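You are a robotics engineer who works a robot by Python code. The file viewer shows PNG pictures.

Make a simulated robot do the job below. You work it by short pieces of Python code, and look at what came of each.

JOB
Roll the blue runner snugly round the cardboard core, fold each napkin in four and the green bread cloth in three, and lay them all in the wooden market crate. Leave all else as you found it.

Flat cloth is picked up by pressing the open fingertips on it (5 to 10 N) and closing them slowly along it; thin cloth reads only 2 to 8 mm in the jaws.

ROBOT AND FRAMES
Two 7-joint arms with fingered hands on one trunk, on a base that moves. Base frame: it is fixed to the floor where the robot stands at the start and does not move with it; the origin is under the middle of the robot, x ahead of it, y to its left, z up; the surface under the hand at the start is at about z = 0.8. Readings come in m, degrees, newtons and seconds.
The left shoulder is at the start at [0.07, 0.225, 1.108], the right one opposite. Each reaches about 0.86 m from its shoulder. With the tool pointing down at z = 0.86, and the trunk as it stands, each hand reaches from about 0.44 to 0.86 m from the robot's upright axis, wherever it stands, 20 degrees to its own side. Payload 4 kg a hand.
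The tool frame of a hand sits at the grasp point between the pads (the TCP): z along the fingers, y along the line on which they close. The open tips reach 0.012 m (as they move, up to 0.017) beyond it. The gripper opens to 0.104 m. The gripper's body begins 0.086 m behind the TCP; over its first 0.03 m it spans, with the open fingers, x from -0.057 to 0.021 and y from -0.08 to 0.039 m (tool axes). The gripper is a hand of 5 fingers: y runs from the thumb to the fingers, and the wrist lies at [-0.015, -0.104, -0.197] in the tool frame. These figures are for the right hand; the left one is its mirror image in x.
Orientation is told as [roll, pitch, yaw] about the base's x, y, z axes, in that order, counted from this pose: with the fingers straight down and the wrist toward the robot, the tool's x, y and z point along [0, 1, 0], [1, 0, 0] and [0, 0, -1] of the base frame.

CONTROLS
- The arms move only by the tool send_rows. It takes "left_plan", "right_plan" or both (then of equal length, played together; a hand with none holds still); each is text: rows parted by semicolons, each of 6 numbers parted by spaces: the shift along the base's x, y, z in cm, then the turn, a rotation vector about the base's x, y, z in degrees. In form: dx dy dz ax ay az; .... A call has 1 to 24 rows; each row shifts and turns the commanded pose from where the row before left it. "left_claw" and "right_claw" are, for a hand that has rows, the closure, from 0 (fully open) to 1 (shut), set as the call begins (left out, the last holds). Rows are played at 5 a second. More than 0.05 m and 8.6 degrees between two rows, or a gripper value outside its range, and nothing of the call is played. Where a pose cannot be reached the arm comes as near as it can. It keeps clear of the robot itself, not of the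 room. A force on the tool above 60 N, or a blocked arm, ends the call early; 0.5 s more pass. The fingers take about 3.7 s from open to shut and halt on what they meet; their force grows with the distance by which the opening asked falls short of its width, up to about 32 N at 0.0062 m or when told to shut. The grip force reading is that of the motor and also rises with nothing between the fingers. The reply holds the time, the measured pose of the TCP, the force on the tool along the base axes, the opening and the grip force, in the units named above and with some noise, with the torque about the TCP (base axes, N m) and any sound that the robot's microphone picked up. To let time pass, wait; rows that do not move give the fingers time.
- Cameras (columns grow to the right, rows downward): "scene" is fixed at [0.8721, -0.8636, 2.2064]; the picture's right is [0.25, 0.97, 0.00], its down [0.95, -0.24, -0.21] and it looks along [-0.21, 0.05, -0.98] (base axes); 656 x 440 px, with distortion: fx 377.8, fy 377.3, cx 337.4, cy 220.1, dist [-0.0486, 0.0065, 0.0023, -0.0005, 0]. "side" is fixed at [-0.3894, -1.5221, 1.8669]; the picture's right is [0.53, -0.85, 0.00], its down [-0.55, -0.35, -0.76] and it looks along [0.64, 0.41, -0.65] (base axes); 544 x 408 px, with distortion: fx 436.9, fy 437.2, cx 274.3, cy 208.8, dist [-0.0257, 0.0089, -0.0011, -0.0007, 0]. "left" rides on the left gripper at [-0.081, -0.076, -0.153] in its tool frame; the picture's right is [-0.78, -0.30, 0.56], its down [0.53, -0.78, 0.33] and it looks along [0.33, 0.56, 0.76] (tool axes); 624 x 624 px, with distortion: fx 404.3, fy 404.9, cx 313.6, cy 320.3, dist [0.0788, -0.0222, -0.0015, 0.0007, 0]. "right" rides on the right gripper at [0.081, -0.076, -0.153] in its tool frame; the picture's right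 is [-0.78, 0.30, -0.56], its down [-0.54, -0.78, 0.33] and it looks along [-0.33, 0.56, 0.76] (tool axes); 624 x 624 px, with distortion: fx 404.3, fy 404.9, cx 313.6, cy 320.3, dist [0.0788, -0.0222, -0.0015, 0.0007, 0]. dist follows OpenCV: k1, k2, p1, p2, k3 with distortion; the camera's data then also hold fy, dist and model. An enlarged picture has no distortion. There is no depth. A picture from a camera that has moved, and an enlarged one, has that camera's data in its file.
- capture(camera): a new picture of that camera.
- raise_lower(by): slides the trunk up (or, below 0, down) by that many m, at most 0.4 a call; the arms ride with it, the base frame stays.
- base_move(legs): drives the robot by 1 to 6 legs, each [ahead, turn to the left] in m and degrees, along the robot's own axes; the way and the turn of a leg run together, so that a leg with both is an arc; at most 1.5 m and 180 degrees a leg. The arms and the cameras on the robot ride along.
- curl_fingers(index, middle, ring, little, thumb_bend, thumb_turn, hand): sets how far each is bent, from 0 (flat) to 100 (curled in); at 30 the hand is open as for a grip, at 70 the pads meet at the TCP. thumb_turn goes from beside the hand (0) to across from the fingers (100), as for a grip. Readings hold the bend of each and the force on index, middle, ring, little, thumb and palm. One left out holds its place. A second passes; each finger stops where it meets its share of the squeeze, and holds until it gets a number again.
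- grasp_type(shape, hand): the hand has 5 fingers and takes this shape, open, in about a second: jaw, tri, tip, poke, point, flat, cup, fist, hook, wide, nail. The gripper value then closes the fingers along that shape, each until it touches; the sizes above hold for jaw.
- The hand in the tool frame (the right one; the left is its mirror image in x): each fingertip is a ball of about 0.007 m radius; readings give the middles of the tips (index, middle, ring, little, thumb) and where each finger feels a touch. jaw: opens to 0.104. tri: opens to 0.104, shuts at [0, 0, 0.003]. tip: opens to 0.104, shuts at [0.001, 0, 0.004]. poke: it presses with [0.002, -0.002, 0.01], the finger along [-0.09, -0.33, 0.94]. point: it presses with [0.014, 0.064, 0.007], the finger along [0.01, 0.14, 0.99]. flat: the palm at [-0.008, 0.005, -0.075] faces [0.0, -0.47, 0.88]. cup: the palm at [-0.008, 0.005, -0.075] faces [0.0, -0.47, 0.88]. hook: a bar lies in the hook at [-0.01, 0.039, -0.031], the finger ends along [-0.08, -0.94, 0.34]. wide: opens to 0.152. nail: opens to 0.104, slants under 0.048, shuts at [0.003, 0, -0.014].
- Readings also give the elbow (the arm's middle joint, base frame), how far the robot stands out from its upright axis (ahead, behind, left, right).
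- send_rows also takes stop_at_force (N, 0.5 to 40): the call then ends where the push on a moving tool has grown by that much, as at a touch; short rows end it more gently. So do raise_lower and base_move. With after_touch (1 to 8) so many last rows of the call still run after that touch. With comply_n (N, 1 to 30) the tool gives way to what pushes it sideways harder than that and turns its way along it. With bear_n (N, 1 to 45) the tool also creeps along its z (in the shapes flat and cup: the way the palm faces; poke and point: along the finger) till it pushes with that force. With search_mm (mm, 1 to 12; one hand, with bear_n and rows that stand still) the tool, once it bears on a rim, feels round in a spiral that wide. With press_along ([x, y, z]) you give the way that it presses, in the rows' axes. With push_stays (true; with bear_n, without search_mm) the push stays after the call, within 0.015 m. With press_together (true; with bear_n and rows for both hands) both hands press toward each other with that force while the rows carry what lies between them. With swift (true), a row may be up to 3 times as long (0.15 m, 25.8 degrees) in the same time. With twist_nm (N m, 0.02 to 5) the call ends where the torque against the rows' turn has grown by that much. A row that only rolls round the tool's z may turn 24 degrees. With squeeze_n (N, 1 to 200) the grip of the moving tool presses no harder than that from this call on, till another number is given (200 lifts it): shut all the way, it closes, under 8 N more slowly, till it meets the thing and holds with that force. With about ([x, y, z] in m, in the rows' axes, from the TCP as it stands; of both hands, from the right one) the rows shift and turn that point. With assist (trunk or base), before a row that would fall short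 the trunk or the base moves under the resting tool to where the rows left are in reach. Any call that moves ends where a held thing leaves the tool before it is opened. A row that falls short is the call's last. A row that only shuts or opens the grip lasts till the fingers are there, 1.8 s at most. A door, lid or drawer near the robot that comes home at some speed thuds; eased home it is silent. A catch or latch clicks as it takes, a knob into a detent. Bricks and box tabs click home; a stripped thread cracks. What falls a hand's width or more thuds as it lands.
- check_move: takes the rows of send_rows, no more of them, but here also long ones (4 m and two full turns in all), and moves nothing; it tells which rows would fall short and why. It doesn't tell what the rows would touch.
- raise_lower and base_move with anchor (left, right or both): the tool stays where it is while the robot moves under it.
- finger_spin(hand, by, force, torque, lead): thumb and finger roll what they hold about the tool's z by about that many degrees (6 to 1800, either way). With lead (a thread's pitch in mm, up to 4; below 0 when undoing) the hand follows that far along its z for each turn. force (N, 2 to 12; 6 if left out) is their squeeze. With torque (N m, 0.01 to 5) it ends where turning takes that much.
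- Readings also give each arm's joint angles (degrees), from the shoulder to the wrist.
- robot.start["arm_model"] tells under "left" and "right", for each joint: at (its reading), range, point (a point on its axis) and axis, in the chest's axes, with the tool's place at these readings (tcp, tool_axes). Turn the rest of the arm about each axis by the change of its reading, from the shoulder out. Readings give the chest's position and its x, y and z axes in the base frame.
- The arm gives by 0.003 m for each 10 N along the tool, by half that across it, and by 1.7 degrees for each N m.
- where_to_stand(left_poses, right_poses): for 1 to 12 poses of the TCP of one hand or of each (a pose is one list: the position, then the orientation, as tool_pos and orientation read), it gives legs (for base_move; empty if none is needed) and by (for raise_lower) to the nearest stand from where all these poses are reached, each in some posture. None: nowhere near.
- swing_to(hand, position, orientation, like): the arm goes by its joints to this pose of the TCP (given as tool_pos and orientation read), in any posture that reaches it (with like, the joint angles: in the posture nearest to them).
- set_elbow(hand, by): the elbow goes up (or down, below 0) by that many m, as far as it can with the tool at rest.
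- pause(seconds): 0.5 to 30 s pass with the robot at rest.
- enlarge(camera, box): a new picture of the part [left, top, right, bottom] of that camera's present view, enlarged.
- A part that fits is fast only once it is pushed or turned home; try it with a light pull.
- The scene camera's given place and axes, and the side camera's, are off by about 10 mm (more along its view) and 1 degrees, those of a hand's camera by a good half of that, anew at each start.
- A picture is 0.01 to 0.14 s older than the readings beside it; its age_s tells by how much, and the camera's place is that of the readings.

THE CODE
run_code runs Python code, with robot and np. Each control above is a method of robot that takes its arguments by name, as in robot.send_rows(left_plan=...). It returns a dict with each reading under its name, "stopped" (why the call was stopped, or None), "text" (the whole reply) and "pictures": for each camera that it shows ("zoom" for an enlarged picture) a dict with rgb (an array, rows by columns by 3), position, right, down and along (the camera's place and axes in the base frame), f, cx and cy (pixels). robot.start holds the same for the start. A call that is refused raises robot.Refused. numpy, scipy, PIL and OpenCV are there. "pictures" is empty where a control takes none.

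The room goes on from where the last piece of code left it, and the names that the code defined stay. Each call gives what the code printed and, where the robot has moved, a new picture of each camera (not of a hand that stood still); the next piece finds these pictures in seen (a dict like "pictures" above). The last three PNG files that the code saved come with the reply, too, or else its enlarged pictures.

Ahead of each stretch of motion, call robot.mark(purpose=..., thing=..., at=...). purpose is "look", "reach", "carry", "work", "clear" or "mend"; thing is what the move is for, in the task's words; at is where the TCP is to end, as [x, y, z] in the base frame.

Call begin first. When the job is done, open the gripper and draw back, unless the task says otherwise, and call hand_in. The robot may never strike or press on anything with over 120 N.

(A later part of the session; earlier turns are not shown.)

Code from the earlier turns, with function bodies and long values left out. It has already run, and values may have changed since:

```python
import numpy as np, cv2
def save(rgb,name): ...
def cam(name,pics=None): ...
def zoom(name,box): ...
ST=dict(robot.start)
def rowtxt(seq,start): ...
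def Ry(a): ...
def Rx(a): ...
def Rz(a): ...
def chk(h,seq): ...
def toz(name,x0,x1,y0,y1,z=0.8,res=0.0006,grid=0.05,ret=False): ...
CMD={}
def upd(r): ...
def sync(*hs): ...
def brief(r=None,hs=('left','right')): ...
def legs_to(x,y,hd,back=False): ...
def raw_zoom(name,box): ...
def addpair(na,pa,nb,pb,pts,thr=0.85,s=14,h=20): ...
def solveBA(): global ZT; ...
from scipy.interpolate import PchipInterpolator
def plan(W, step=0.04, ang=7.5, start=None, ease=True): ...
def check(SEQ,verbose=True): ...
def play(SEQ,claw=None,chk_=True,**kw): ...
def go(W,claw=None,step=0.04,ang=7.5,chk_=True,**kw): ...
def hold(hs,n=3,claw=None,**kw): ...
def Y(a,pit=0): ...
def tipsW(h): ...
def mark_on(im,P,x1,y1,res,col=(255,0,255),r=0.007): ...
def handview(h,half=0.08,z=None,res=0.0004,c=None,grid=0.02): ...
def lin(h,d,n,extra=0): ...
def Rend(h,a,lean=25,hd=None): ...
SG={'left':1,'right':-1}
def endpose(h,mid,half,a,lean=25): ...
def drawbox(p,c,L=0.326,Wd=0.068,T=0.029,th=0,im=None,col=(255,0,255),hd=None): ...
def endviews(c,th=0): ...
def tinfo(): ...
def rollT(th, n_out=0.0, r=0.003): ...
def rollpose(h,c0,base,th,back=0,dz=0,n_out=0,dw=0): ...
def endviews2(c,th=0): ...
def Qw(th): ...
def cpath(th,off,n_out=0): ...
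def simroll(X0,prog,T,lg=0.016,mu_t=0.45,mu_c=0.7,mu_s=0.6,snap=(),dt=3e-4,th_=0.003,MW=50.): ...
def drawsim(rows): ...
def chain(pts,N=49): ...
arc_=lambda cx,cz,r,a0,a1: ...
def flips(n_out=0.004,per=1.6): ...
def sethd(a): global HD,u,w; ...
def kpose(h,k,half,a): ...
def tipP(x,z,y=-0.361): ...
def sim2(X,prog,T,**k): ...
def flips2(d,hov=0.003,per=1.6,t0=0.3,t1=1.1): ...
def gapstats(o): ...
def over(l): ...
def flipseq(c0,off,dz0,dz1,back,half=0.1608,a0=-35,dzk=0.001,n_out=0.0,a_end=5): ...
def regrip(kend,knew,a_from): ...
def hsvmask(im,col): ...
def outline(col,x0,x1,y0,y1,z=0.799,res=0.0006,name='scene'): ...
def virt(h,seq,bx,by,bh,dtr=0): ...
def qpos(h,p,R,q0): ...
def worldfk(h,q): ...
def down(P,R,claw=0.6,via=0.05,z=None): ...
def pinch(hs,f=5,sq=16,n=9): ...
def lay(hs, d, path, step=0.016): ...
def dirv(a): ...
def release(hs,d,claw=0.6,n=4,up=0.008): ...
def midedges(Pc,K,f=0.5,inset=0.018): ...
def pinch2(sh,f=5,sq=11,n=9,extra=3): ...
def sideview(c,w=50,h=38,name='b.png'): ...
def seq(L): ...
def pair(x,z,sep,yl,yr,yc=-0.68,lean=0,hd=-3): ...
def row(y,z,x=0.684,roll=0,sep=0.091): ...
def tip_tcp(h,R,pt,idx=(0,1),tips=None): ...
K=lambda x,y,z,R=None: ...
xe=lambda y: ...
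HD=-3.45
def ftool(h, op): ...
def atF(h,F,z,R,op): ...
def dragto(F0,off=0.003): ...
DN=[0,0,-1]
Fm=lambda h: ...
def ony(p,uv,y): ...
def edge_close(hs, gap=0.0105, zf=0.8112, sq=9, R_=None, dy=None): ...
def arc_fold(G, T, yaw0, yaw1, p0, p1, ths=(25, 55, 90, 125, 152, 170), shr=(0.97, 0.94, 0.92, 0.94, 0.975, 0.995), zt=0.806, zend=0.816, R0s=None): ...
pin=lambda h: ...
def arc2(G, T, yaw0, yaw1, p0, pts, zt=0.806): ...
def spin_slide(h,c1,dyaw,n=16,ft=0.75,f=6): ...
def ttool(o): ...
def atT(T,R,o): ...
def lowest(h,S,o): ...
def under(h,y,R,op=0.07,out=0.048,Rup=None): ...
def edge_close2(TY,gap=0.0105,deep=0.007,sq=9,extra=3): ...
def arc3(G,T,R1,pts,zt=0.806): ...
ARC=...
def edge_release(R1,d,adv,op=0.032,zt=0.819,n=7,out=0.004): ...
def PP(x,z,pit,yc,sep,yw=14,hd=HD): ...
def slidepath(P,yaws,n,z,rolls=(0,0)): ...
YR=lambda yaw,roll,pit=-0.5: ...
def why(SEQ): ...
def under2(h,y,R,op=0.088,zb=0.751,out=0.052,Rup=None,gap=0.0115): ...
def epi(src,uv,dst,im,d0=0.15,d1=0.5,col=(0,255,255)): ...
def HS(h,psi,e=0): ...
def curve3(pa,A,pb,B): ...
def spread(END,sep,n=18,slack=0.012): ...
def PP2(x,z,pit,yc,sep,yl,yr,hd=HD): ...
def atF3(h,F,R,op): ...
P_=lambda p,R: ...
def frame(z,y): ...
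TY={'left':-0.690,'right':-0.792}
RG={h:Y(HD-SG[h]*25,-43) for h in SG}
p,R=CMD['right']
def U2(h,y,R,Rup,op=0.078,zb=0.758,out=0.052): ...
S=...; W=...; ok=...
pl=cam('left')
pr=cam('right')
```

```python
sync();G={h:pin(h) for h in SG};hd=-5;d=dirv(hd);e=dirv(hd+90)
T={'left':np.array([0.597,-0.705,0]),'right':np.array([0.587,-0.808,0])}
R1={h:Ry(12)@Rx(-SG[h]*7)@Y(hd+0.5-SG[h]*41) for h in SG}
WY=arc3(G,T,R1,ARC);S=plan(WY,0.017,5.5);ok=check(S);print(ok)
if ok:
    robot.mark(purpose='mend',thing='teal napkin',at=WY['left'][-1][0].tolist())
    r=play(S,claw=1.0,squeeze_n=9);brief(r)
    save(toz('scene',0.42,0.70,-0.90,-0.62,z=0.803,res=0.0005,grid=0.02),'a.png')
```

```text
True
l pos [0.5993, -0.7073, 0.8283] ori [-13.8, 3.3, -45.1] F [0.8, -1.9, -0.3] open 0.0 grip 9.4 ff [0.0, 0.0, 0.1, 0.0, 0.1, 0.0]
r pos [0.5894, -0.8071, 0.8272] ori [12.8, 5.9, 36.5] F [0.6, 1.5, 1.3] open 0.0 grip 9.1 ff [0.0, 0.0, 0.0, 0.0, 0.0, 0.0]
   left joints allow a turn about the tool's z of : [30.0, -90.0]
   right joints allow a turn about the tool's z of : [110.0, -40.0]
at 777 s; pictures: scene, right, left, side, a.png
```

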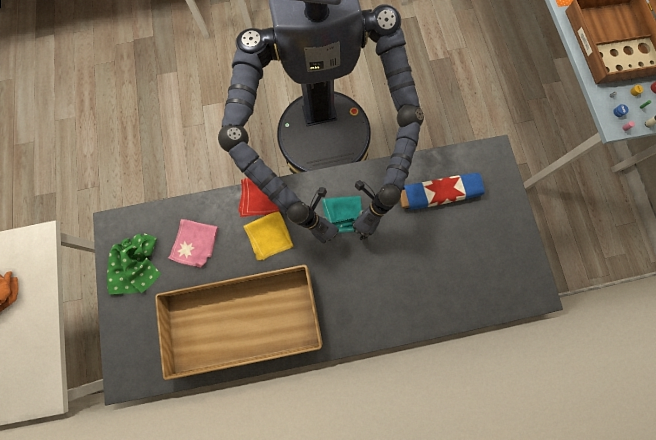

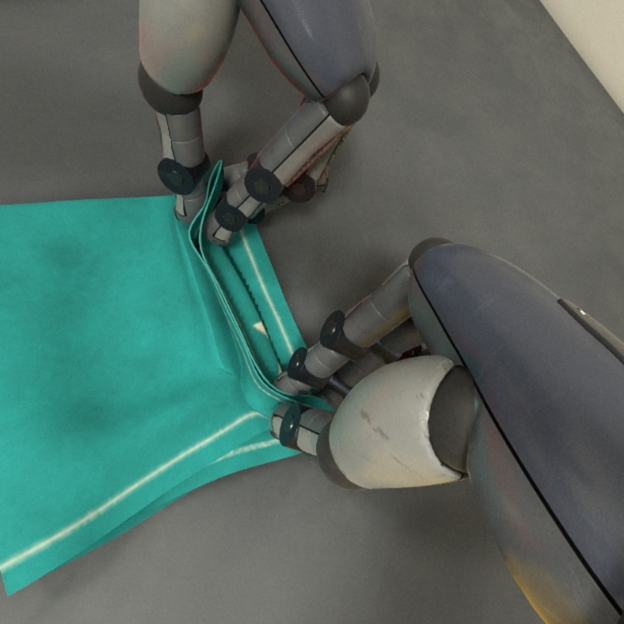

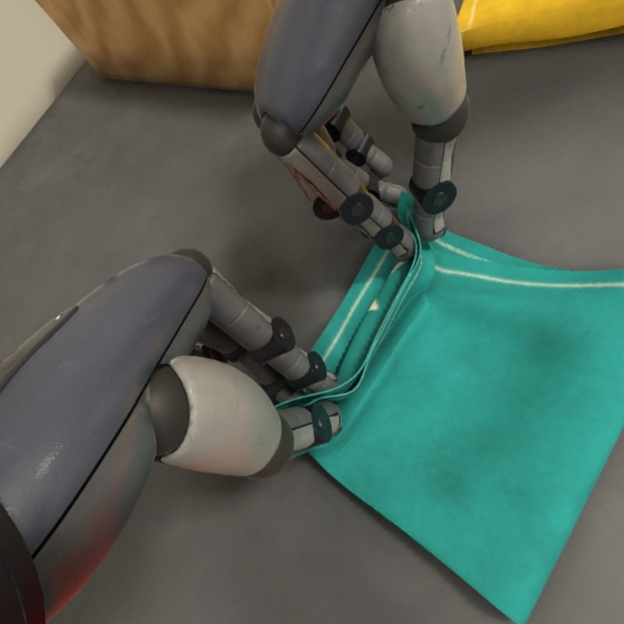

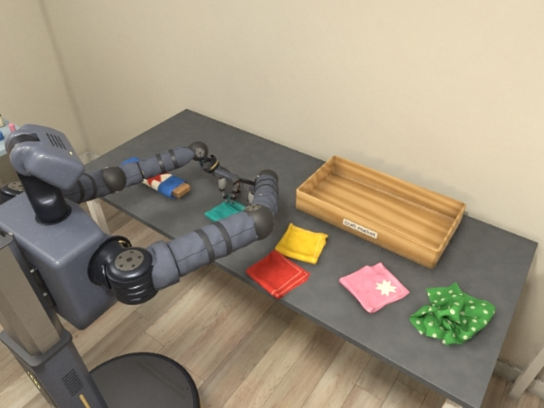

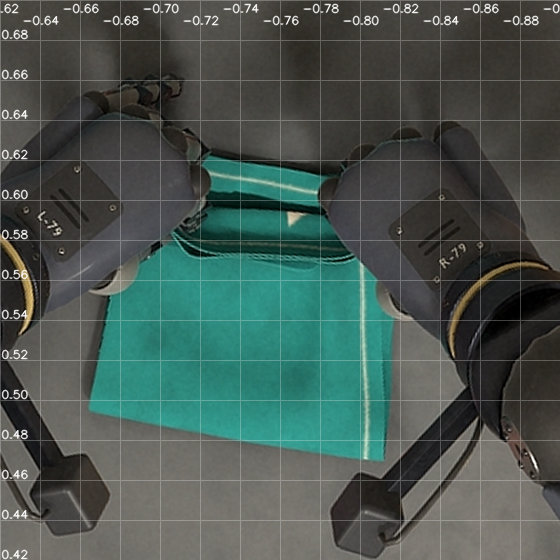

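```python
robot.mark(purpose='mend',thing='teal napkin',at=[0.47,-0.92,0.93])
edge_release({h:Rx(-SG[h]*5)@Y(hd+0.5-SG[h]*41) for h in SG},d,{'left':0.027,'right':0.027},zt=0.82)
r=go({h:[(CMD[h][0]+d*0.004+SG[h]*e*0.006+[0,0,0.022],CMD[h][1]),(CMD[h][0]+SG[h]*e*0.07+[-0.04,0,0.085],Y(HD-SG[h]*33,-8)),(np.array([0.47,-0.70+SG[h]*0.2,0.94]),Y(HD-SG[h]*22,-22))] for h in SG},step=0.032);brief(r)
sideview([0.55,-0.76,0.83],40,30)
save(toz('scene',0.28,0.72,-1.72,-0.60,z=0.803,res=0.001,grid=0.05),'a.png')
```

```text
l pos [0.4699, -0.5003, 0.9393] ori [-0.1, -22.0, -25.6] F [0.0, 0.1, 1.1] open 0.033 grip 0.0 ff [0.0, 0.1, 0.1, 0.0, 0.1, 0.0]
r pos [0.4701, -0.8996, 0.9402] ori [-0.3, -21.9, 18.9] F [-0.6, -1.0, 1.4] open 0.0343 grip 0.0 ff [0.0, 0.0, 0.1, 0.0, 0.0, 0.0]
   left joints allow a turn about the tool's z of : [210.0, -70.0]
   right joints allow a turn about the tool's z of : [120.0, -20.0]
at 782 s; pictures: scene, right, left, side, b.png, a.png
```

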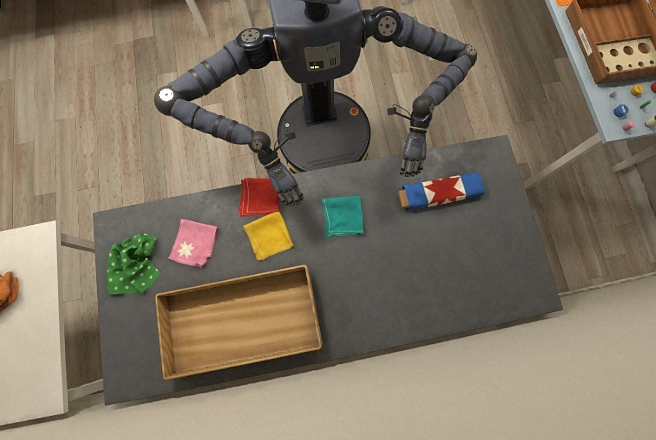

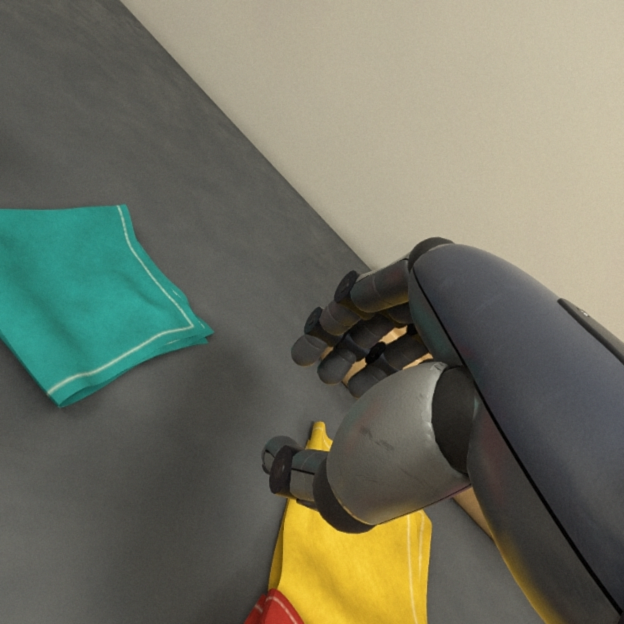

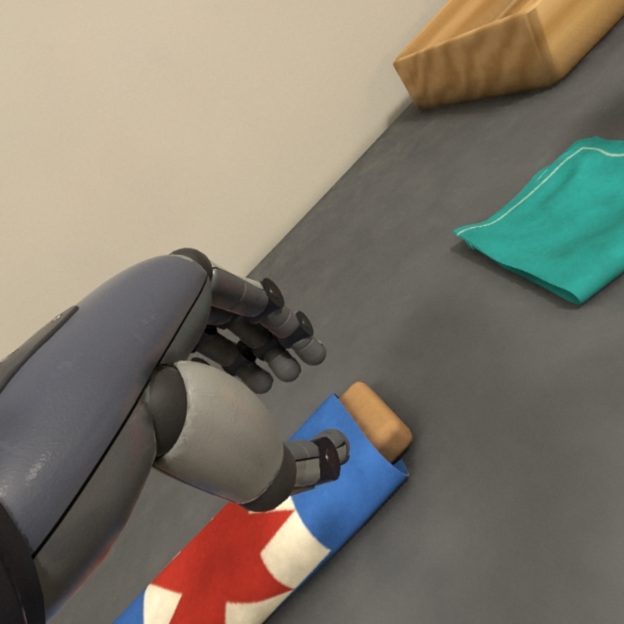

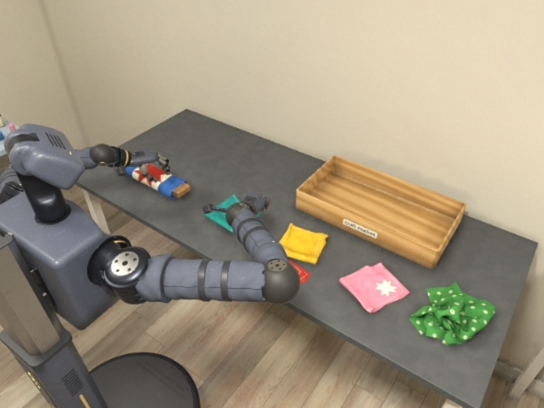

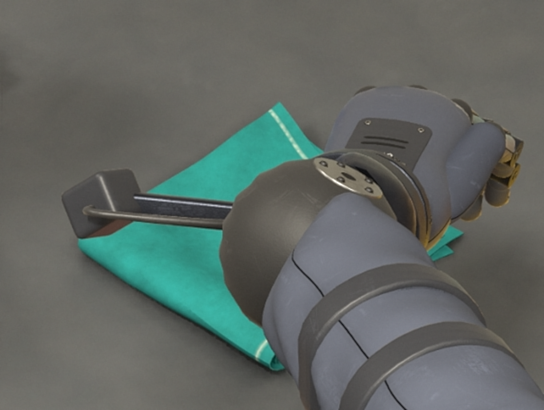

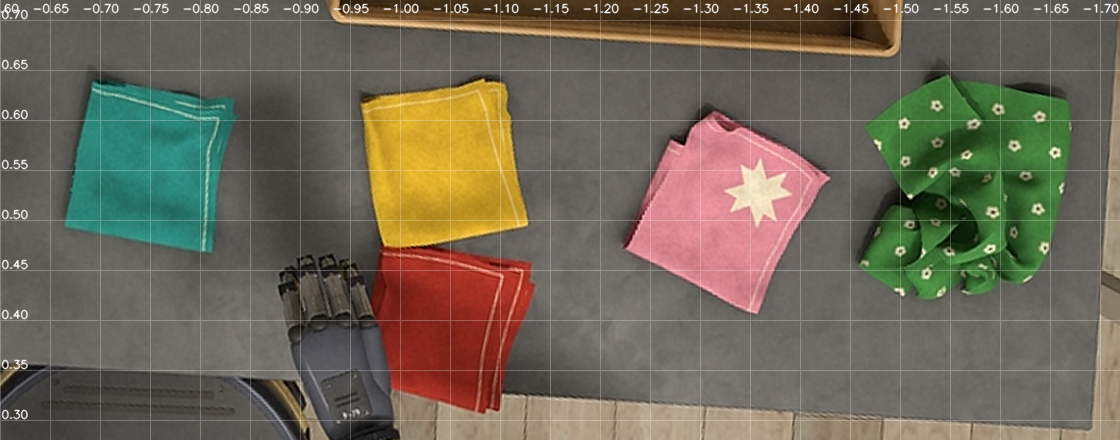

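```python
legs=legs_to(-0.125,-1.46,-3,back=True);print(legs)
robot.mark(purpose='reach',thing='green bread cloth',at=[0.42,-1.67,0.94])
r=upd(robot.base_move(legs=legs));sync();brief(r);print(ST['robot x, y, heading'])
save(toz('scene',0.28,0.72,-1.72,-1.08,z=0.803,res=0.0007,grid=0.05),'a.png')
```

```text
[[0, 88.47565929516742], [-0.7796360753582404, 0], [0, -89.17565929516743]]
l pos [0.4264, -1.2958, 0.9393] ori [-0.2, -22.0, -26.8] F [0.8, -0.6, 0.0] open 0.033 grip 0.1 ff [0.1, 0.0, 0.1, 0.0, 0.0, 0.0]
r pos [0.4169, -1.6951, 0.9397] ori [-0.2, -21.8, 17.6] F [-0.3, -1.1, -0.3] open 0.0343 grip 0.0 ff [0.1, 0.0, 0.0, 0.0, 0.1, 0.0]
[-0.1211, -1.465, -3.6]
at 794 s; pictures: scene, right, left, side, a.png
```

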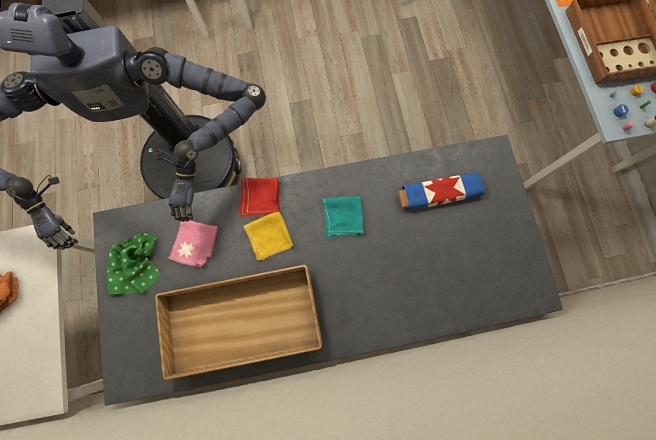

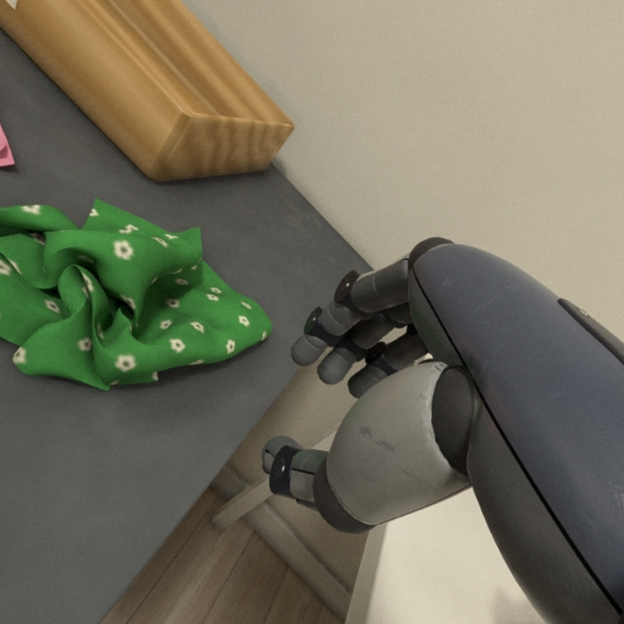

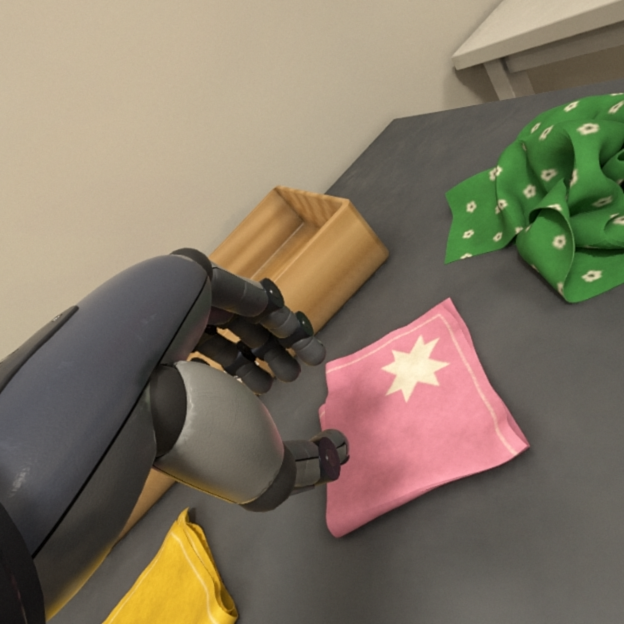

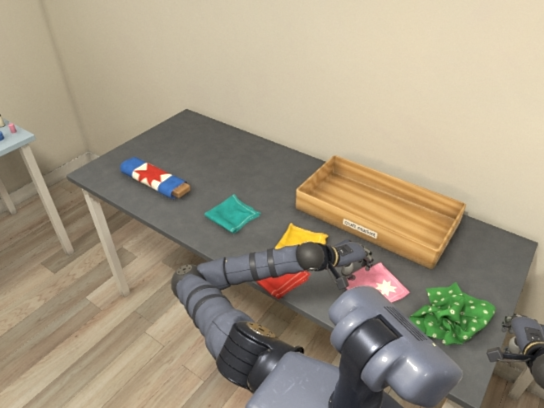

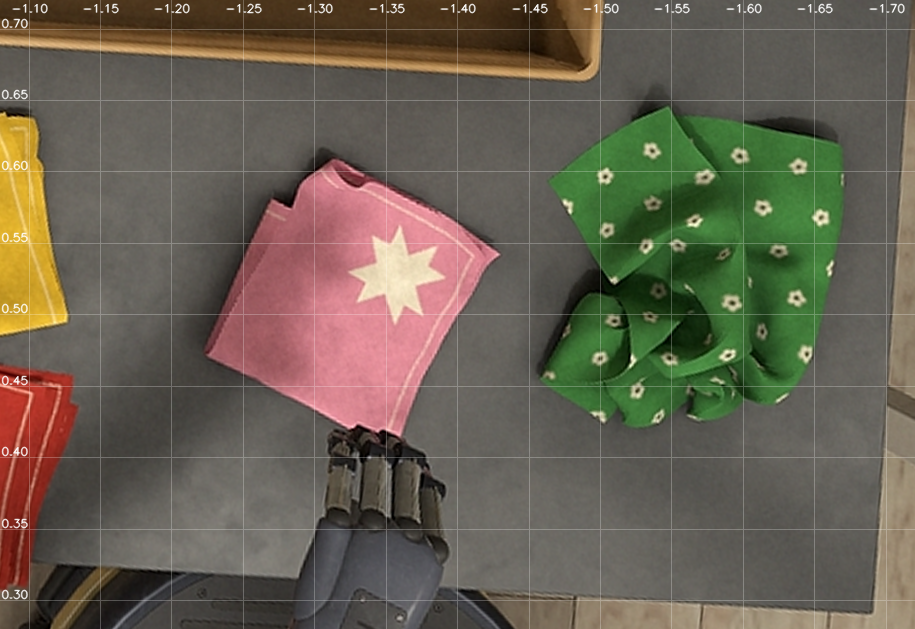

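```python
cP=np.array([0.508,-1.326])
W={'left':[((0.48,-1.315,0.885),Y(-35,-8)),((cP[0],cP[1],0.848),Y(-40,-0.5)),((cP[0],cP[1],0.822),Y(-40,-0.5))]}
robot.mark(purpose='reach',thing='pink napkin',at=[cP[0],cP[1],0.815])
r=go(W,claw=0.14,step=0.03,ang=7)
hold(['left'],5,bear_n=5,press_along=DN);sync('left');brief(hs=['left'])
SL=slidepath([cP,(0.558,-1.212)],(-40,-14),9,CMD['left'][0][2])
robot.mark(purpose='carry',thing='pink napkin',at=SL[-1][0].tolist())
r=play({'left':SL},bear_n=5,press_along=DN);sync('left');brief(r,['left'])
def atI(h,F,z,R,op): return (np.r_[F[:2],z]-R@np.array([-SG[h]*0.006,0.007+op/2*0.995,0.004]),R)
op=0.05;Ra=YR(-75,14,7);FG=np.array([0.583,-1.506]);p,R=CMD['left']
W={'left':[(p+[0,0,0.03],R),((0.575,-1.36,0.875),YR(-48,8,4)),atI('left',FG,0.845,Ra,op),atI('left',FG,0.815,Ra,op)]}
S=plan(W,0.03,7);ok=check(S)
if ok:
    robot.mark(purpose='reach',thing='green bread cloth',at=W['left'][-1][0].tolist())
    play({'left':S['left'][:2]},chk_=False);r=play({'left':S['left'][2:]},claw=1-op/0.103,chk_=False);brief(r,['left']);print(tipsW('left'))
    save(toz('scene',0.28,0.72,-1.72,-1.08,z=0.803,res=0.0007,grid=0.05),'a.png')
```

```text
l pos [0.508, -1.3265, 0.816] ori [0.1, -0.5, -40.0] F [-0.1, 0.1, 0.4] open 0.0898 grip 0.0 ff [0.0, 0.0, 0.0, 0.0, 0.0, 0.0]
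l pos [0.5575, -1.2124, 0.8135] ori [-0.3, -0.6, -14.1] F [-0.9, -0.4, 4.7] open 0.0917 grip 8.9 ff [0.0, 0.0, 0.0, 0.0, 0.0, 0.1]
   left joints allow a turn about the tool's z of : [80.0, -130.0]
STOPPED stopped in row 2 (left hand): the held thing left the tool; the commanded pose is now the measured one
l pos [0.5787, -1.4745, 0.8236] ori [14.0, 7.0, -73.4] F [1.0, -1.7, 1.4] open 0.0492 grip 0.1 ff [0.0, 0.1, 0.1, 0.0, 0.1, 0.0]
   left joints allow a turn about the tool's z of : [20.0, -130.0]
[[ 0.5831 -1.5052  0.8141]
 [ 0.599  -1.5017  0.8179]
 [ 0.6141 -1.4991  0.8264]
 [ 0.6268 -1.4996  0.8413]
 [ 0.5698 -1.4426  0.8253]]
at 803 s; pictures: scene, left, side, a.png
```

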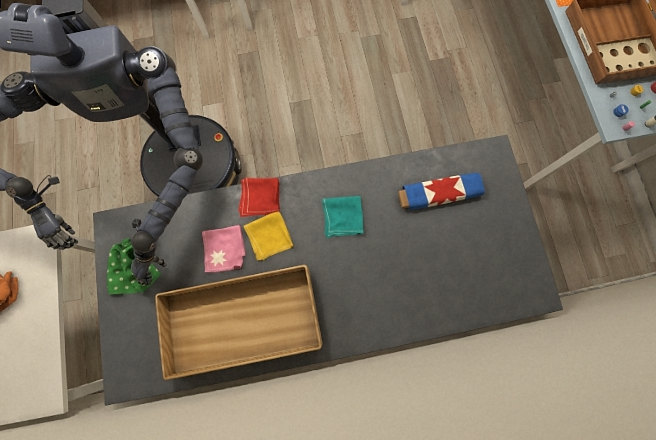

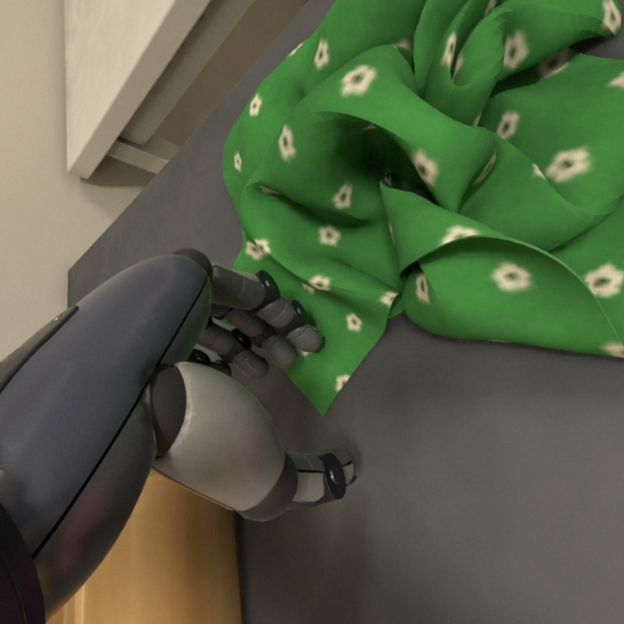

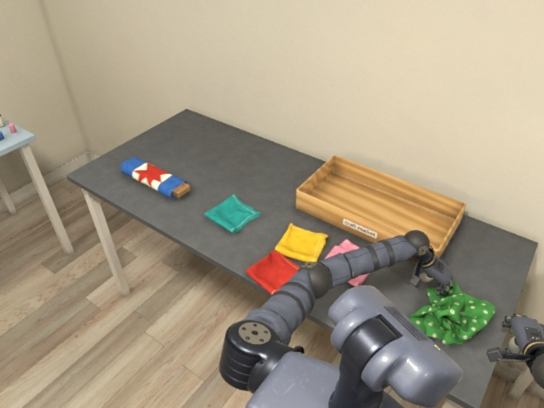

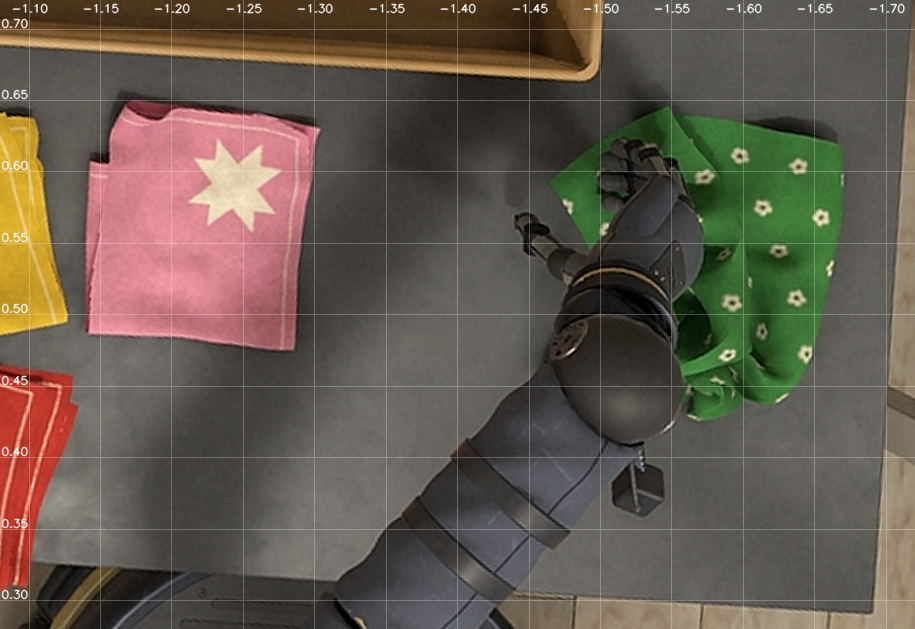

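```python
hold(['left'],5,bear_n=4,press_along=DN);sync('left');brief(hs=['left']);zI=tipsW('left')[0][2];print(zI)
Pth=np.array([FG,(0.566,-1.445),(0.50,-1.395),(0.41,-1.39),(0.345,-1.405)])
s=np.r_[0,np.cumsum(np.linalg.norm(np.diff(Pth,axis=0),axis=1))];s/=s[-1];t=np.linspace(0,1,17)[1:];u=t*t*(3-2*t)*0.5+t*0.5
Q=PchipInterpolator(s,Pth)(u);S=[]
for q,a in zip(Q,u):
    b=min(1,a*1.25);S.append(atI('left',q,zI,YR(-75+72*b,14-6*b,7),op))
robot.mark(purpose='work',thing='green bread cloth',at=S[-1][0].tolist())
r=play({'left':S},bear_n=4,press_along=DN);sync('left');brief(r,['left']);print(tipsW('left')[:2])
save(toz('scene',0.24,0.70,-1.72,-1.22,z=0.803,res=0.0006,grid=0.05),'a.png')
save(handview('left',0.09),'b.png')
```

```text
l pos [0.5784, -1.4744, 0.8195] ori [14.0, 7.0, -73.3] F [-0.2, -1.4, 1.0] open 0.0492 grip 0.0 ff [0.0, 0.1, 0.0, 0.1, 0.0, 0.0]
0.8100187621269362
l pos [0.3147, -1.3981, 0.8168] ori [8.0, 6.2, -1.9] F [1.4, 1.5, 5.7] open 0.0498 grip 0.2 ff [1.5, 0.0, 0.1, 0.0, 0.0, 0.0]
   left_touch : [[-0.0092, 0.0345, 0.0123], None, None, None, None]
   left joints allow a turn about the tool's z of : [250.0, -80.0]
[[ 0.3463 -1.4035  0.809 ]
 [ 0.3469 -1.3877  0.8104]]
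at 808 s; pictures: scene, left, side, a.png, b.png
```

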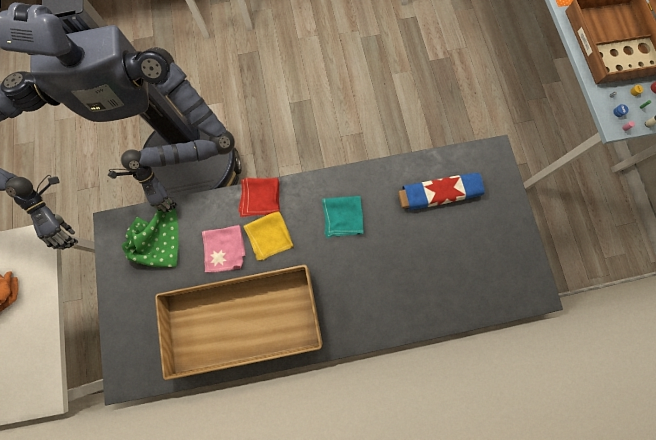

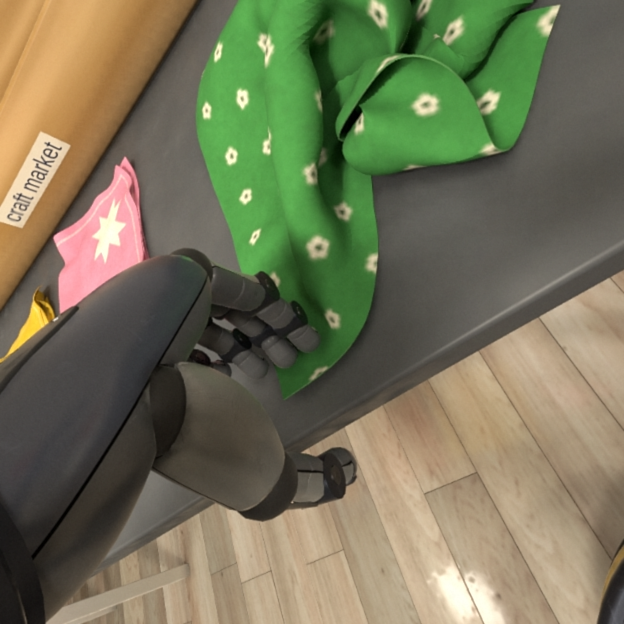

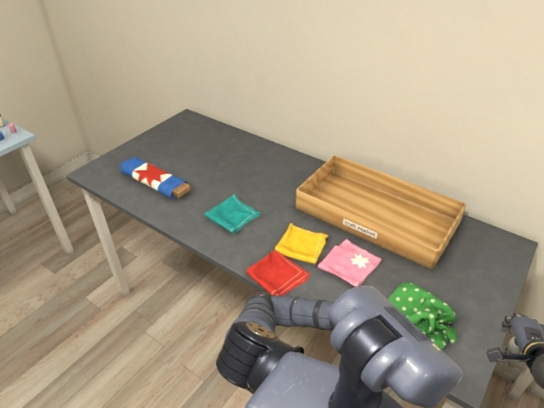

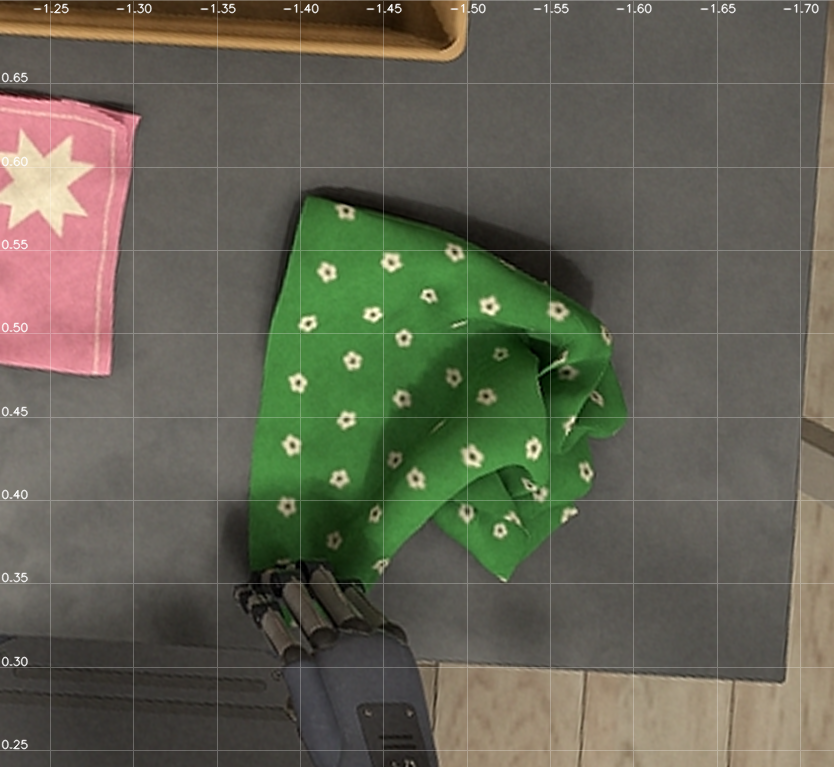

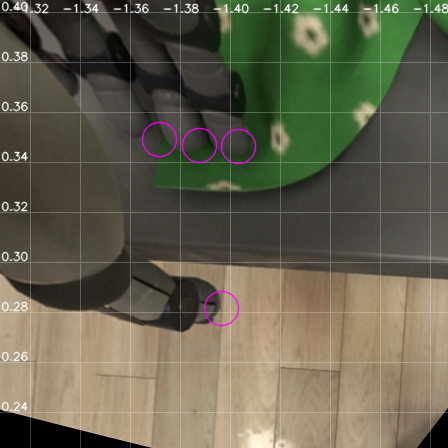

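```python
brief()
save(toz('scene',0.22,0.72,-1.75,-1.25,res=0.0007),'a.png')
sideview([0.42,-1.47,0.82],70,52,'b.png')
save(cam('left')['rgb'],'c.png')
```

```text
l pos [0.3147, -1.3981, 0.8168] ori [8.0, 6.2, -1.9] F [1.4, 1.5, 5.7] open 0.0498 grip 0.2 ff [1.5, 0.0, 0.1, 0.0, 0.0, 0.0]
r pos [0.4164, -1.6955, 0.9399] ori [-0.2, -21.8, 17.6] F [0.1, -0.4, 1.0] open 0.0343 grip 0.1 ff [0.0, 0.0, 0.0, 0.0, 0.0, 0.1]
at 808 s; pictures: a.png, b.png, c.png
```

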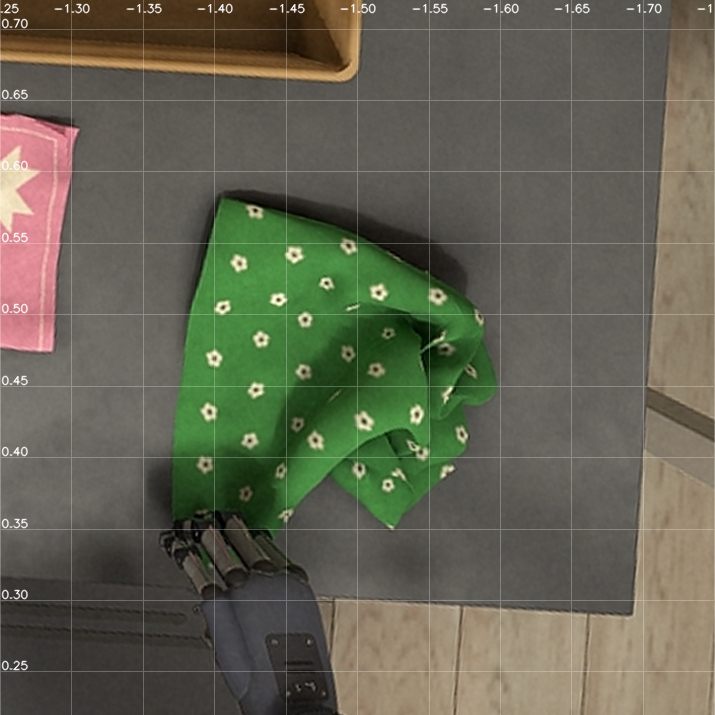

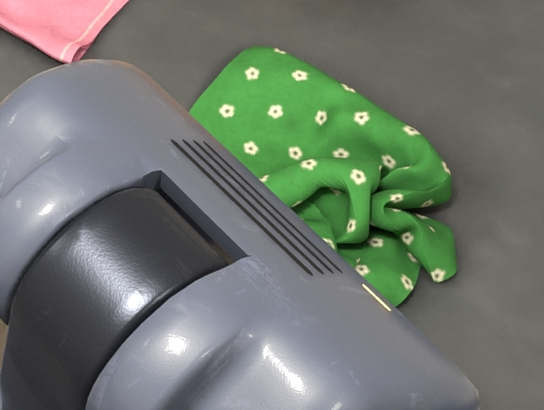

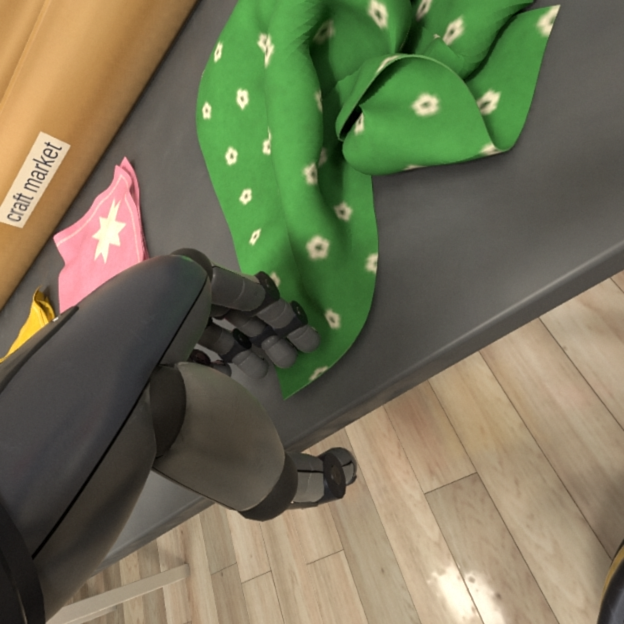

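```python
sync('left');p,R=CMD['left'];print(tipsW('left').round(4))
robot.mark(purpose='work',thing='green bread cloth',at=[0.30,-1.394,0.817])
R1=YR(-2,5,4);op=0.05
F=tipsW('left')[:2].mean(0);print(F)
W=[atF('left',F+[0.002,-0.001,0],0.821,R,op),atF('left',F+[0.018,-0.003,0],0.826,R1,op),atF('left',F+[0.032,-0.006,0],0.818,R1,op),atF('left',F+[0.033,-0.006,0],0.809,R1,op)]
r=go({'left':W},step=0.015)
r=hold(['left'],3,bear_n=5.5);sync('left');brief(r,['left']);print(tipsW('left').round(4))
p,R=CMD['left']
S=spin_slide('left',p[:2]+[-0.044,0.004],6,n=9,ft=1.0)
r=play(S,bear_n=5.5,chk_=False);sync('left');brief(r,['left']);print(tipsW('left').round(4))
save(toz('scene',0.22,0.72,-1.75,-1.25,res=0.0007),'a.png')
save(handview('left',0.08,z=0.8,c=np.array([0.33,-1.40,0.8])),'b.png')
```

```text
[[ 0.3463 -1.4035  0.809 ]
 [ 0.3469 -1.3877  0.8104]
 [ 0.3489 -1.3717  0.8173]
 [ 0.3532 -1.3584  0.8309]
 [ 0.2816 -1.3967  0.818 ]]
[ 0.3466 -1.3956  0.8097]
l pos [0.348, -1.4048, 0.8151] ori [5.2, 3.8, -1.8] F [0.8, 1.8, 4.7] open 0.0495 grip 0.1 ff [1.1, 0.1, 0.1, 0.0, 0.0, 0.0]
   left_mean force : [1.01, 1.84, 5.12]
   left_touch : [[-0.0098, 0.0336, 0.0129], None, None, None, None]
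   right_mean force : [0.44, -0.84, 0.21]
   left joints allow a turn about the tool's z of : [240.0, -90.0]
[[ 0.3796 -1.4108  0.8086]
 [ 0.3803 -1.3945  0.8095]
 [ 0.3821 -1.3782  0.8156]
 [ 0.3857 -1.3641  0.8287]
 [ 0.3148 -1.4035  0.8149]]
l pos [0.3046, -1.401, 0.8155] ori [4.8, 3.8, 3.9] F [1.5, 0.3, 5.6] open 0.0488 grip 0.1 ff [1.4, 0.1, 0.1, 0.0, 0.0, 0.0]
   left_touch : [[-0.0104, 0.0339, 0.0116], None, None, None, None]
   left joints allow a turn about the tool's z of : [260.0, 0.0]
[[ 0.3359 -1.4046  0.8071]
 [ 0.3358 -1.3876  0.8098]
 [ 0.3358 -1.3711  0.8158]
 [ 0.338  -1.3567  0.8288]
 [ 0.2715 -1.4031  0.8153]]
at 813 s; pictures: scene, left, side, a.png, b.png
```

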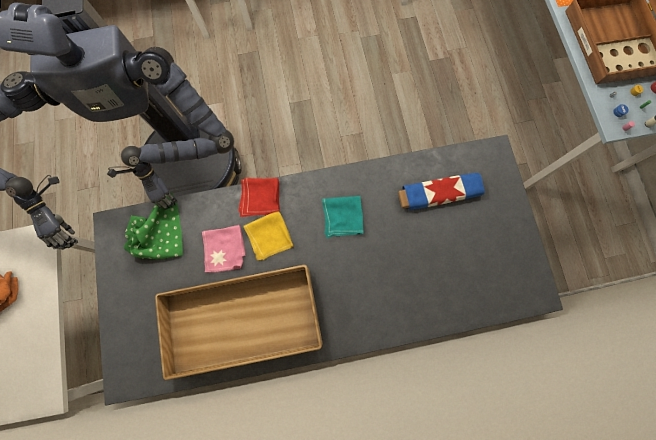

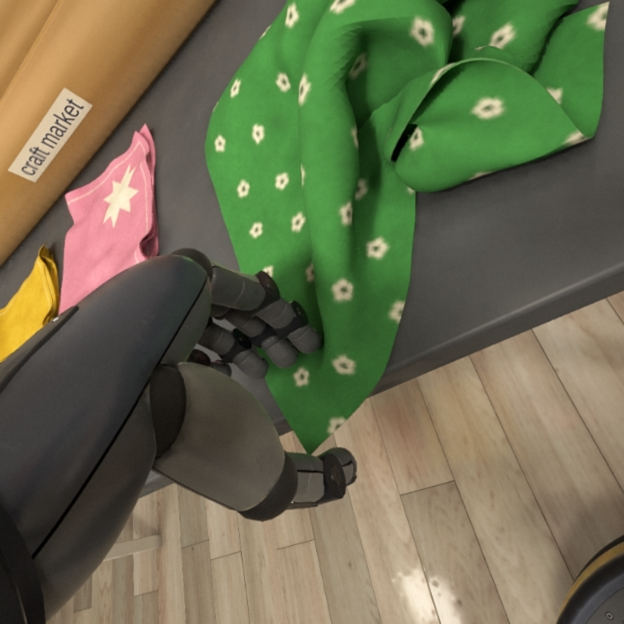

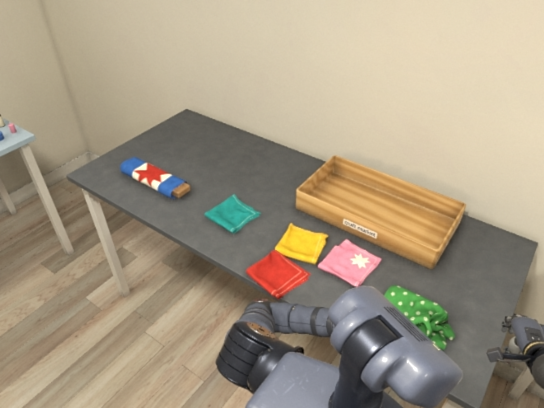

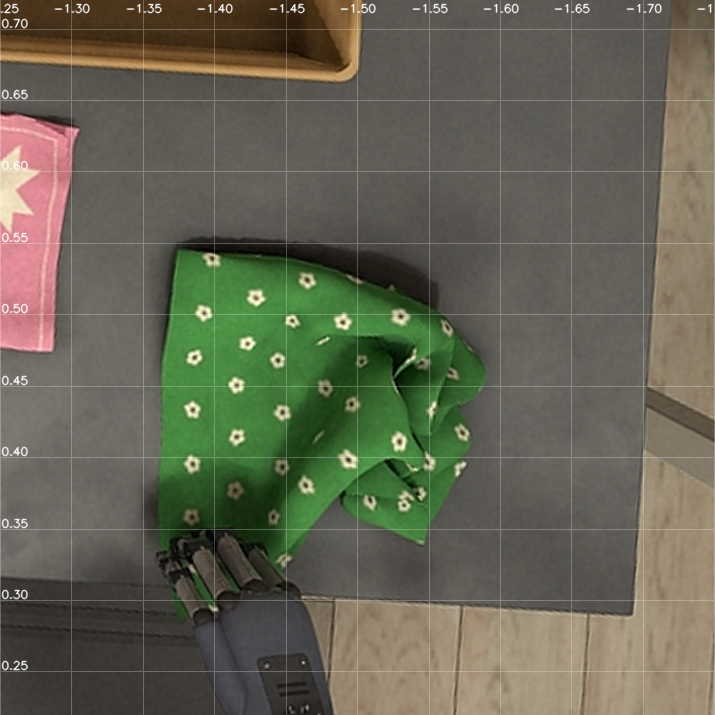

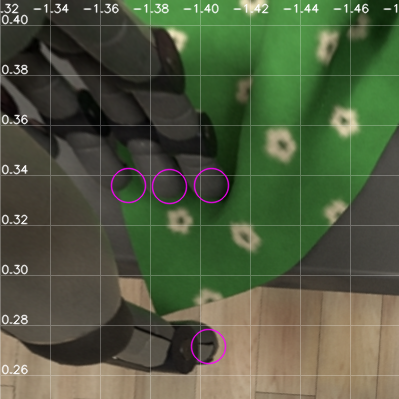

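```python
TYg=-1.396
for yw in (-13,-22,-30):
    R=Y(yw,-43);p,R_=CMD['left']
    W=[(p+[-0.002,0,0.014],Y(0,-3))]+under2('left',TYg,R,op=0.08,zb=0.756,Rup=Y(yw*0.7,-28))
    S=plan({'left':W},step=0.025)
    print(yw,len(S['left']),why(S))
    for q,Rq in S['left']:
        if yw==-22: print((q+Rq@ttool(0.08)).round(3),(q+Rq@ftool('left',0.08)).round(3))
```

```text
-13 11 ok
-22 11 ok
[ 0.256 -1.403  0.819] [ 0.35  -1.396  0.817]
[ 0.255 -1.4    0.824] [ 0.349 -1.399  0.832]
[ 0.255 -1.397  0.826] [ 0.348 -1.402  0.843]
[ 0.256 -1.393  0.826] [ 0.347 -1.404  0.854]
[ 0.258 -1.39   0.825] [ 0.344 -1.406  0.862]
[ 0.26  -1.388  0.82 ] [ 0.34  -1.408  0.867]
[ 0.258 -1.388  0.807] [ 0.33  -1.411  0.863]
[ 0.254 -1.39   0.785] [ 0.32  -1.414  0.849]
[ 0.261 -1.393  0.762] [ 0.327 -1.417  0.827]
[ 0.284 -1.395  0.756] [ 0.349 -1.419  0.821]
[ 0.296 -1.396  0.756] [ 0.361 -1.42   0.821]
-30 12 ok
at 813 s; pictures: scene, side
```

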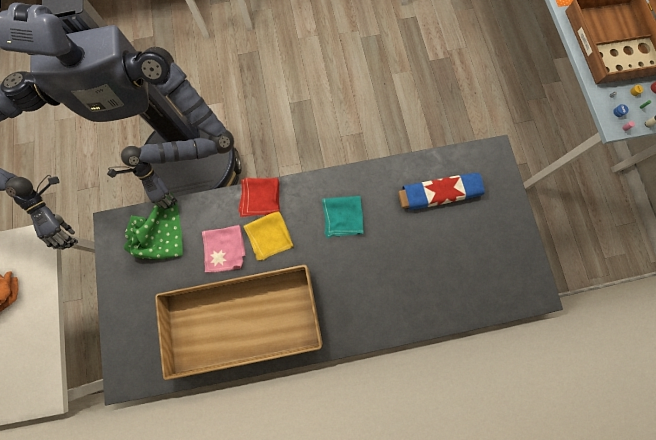

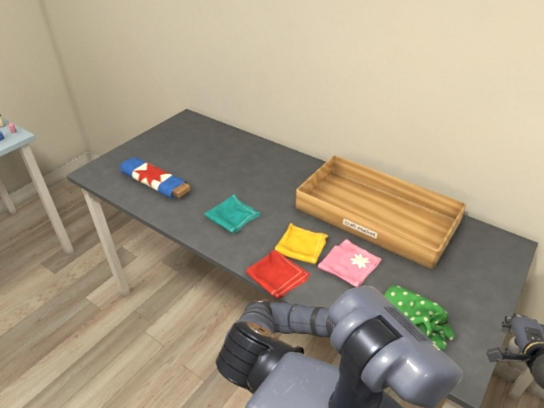

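```python
R=Y(-15,-43);p,R_=CMD['left']
robot.mark(purpose='reach',thing='green bread cloth',at=[0.31,-1.397,0.815])
W=[(p+[-0.002,0,0.016],Y(0,-3))]+under2('left',TYg,R,op=0.08,zb=0.756,Rup=Y(-10,-28))
r=go({'left':W},claw=1-0.08/0.103,step=0.025)
im0=cam('left')['rgb']
r=edge_close2({'left':TYg},gap=0.010,deep=0.002);brief(r,['left'])
save(np.hstack([im0,cam('left')['rgb']]),'a.png')
```

```text
left open 0.0 grip 8.6 F [1.0, -2.0, 3.0] tips [[-0.0063, 0.0013, 0.0041], [0.0108, 0.0006, 0.0053], [-0.0003, -0.0089, 0.0036]] [0.0, 0.1, 0.0, 0.0, 0.0, 0.1]
l pos [0.3013, -1.3962, 0.814] ori [0.4, -42.2, -14.8] F [1.0, -2.0, 3.0] open 0.0 grip 8.6 ff [0.0, 0.1, 0.0, 0.0, 0.0, 0.1]
   left_mean force : [1.01, -2.05, 2.81]
   right_mean force : [0.63, -0.46, 0.37]
   left joints allow a turn about the tool's z of : [230.0, -110.0]
at 819 s; pictures: scene, left, side, a.png
```

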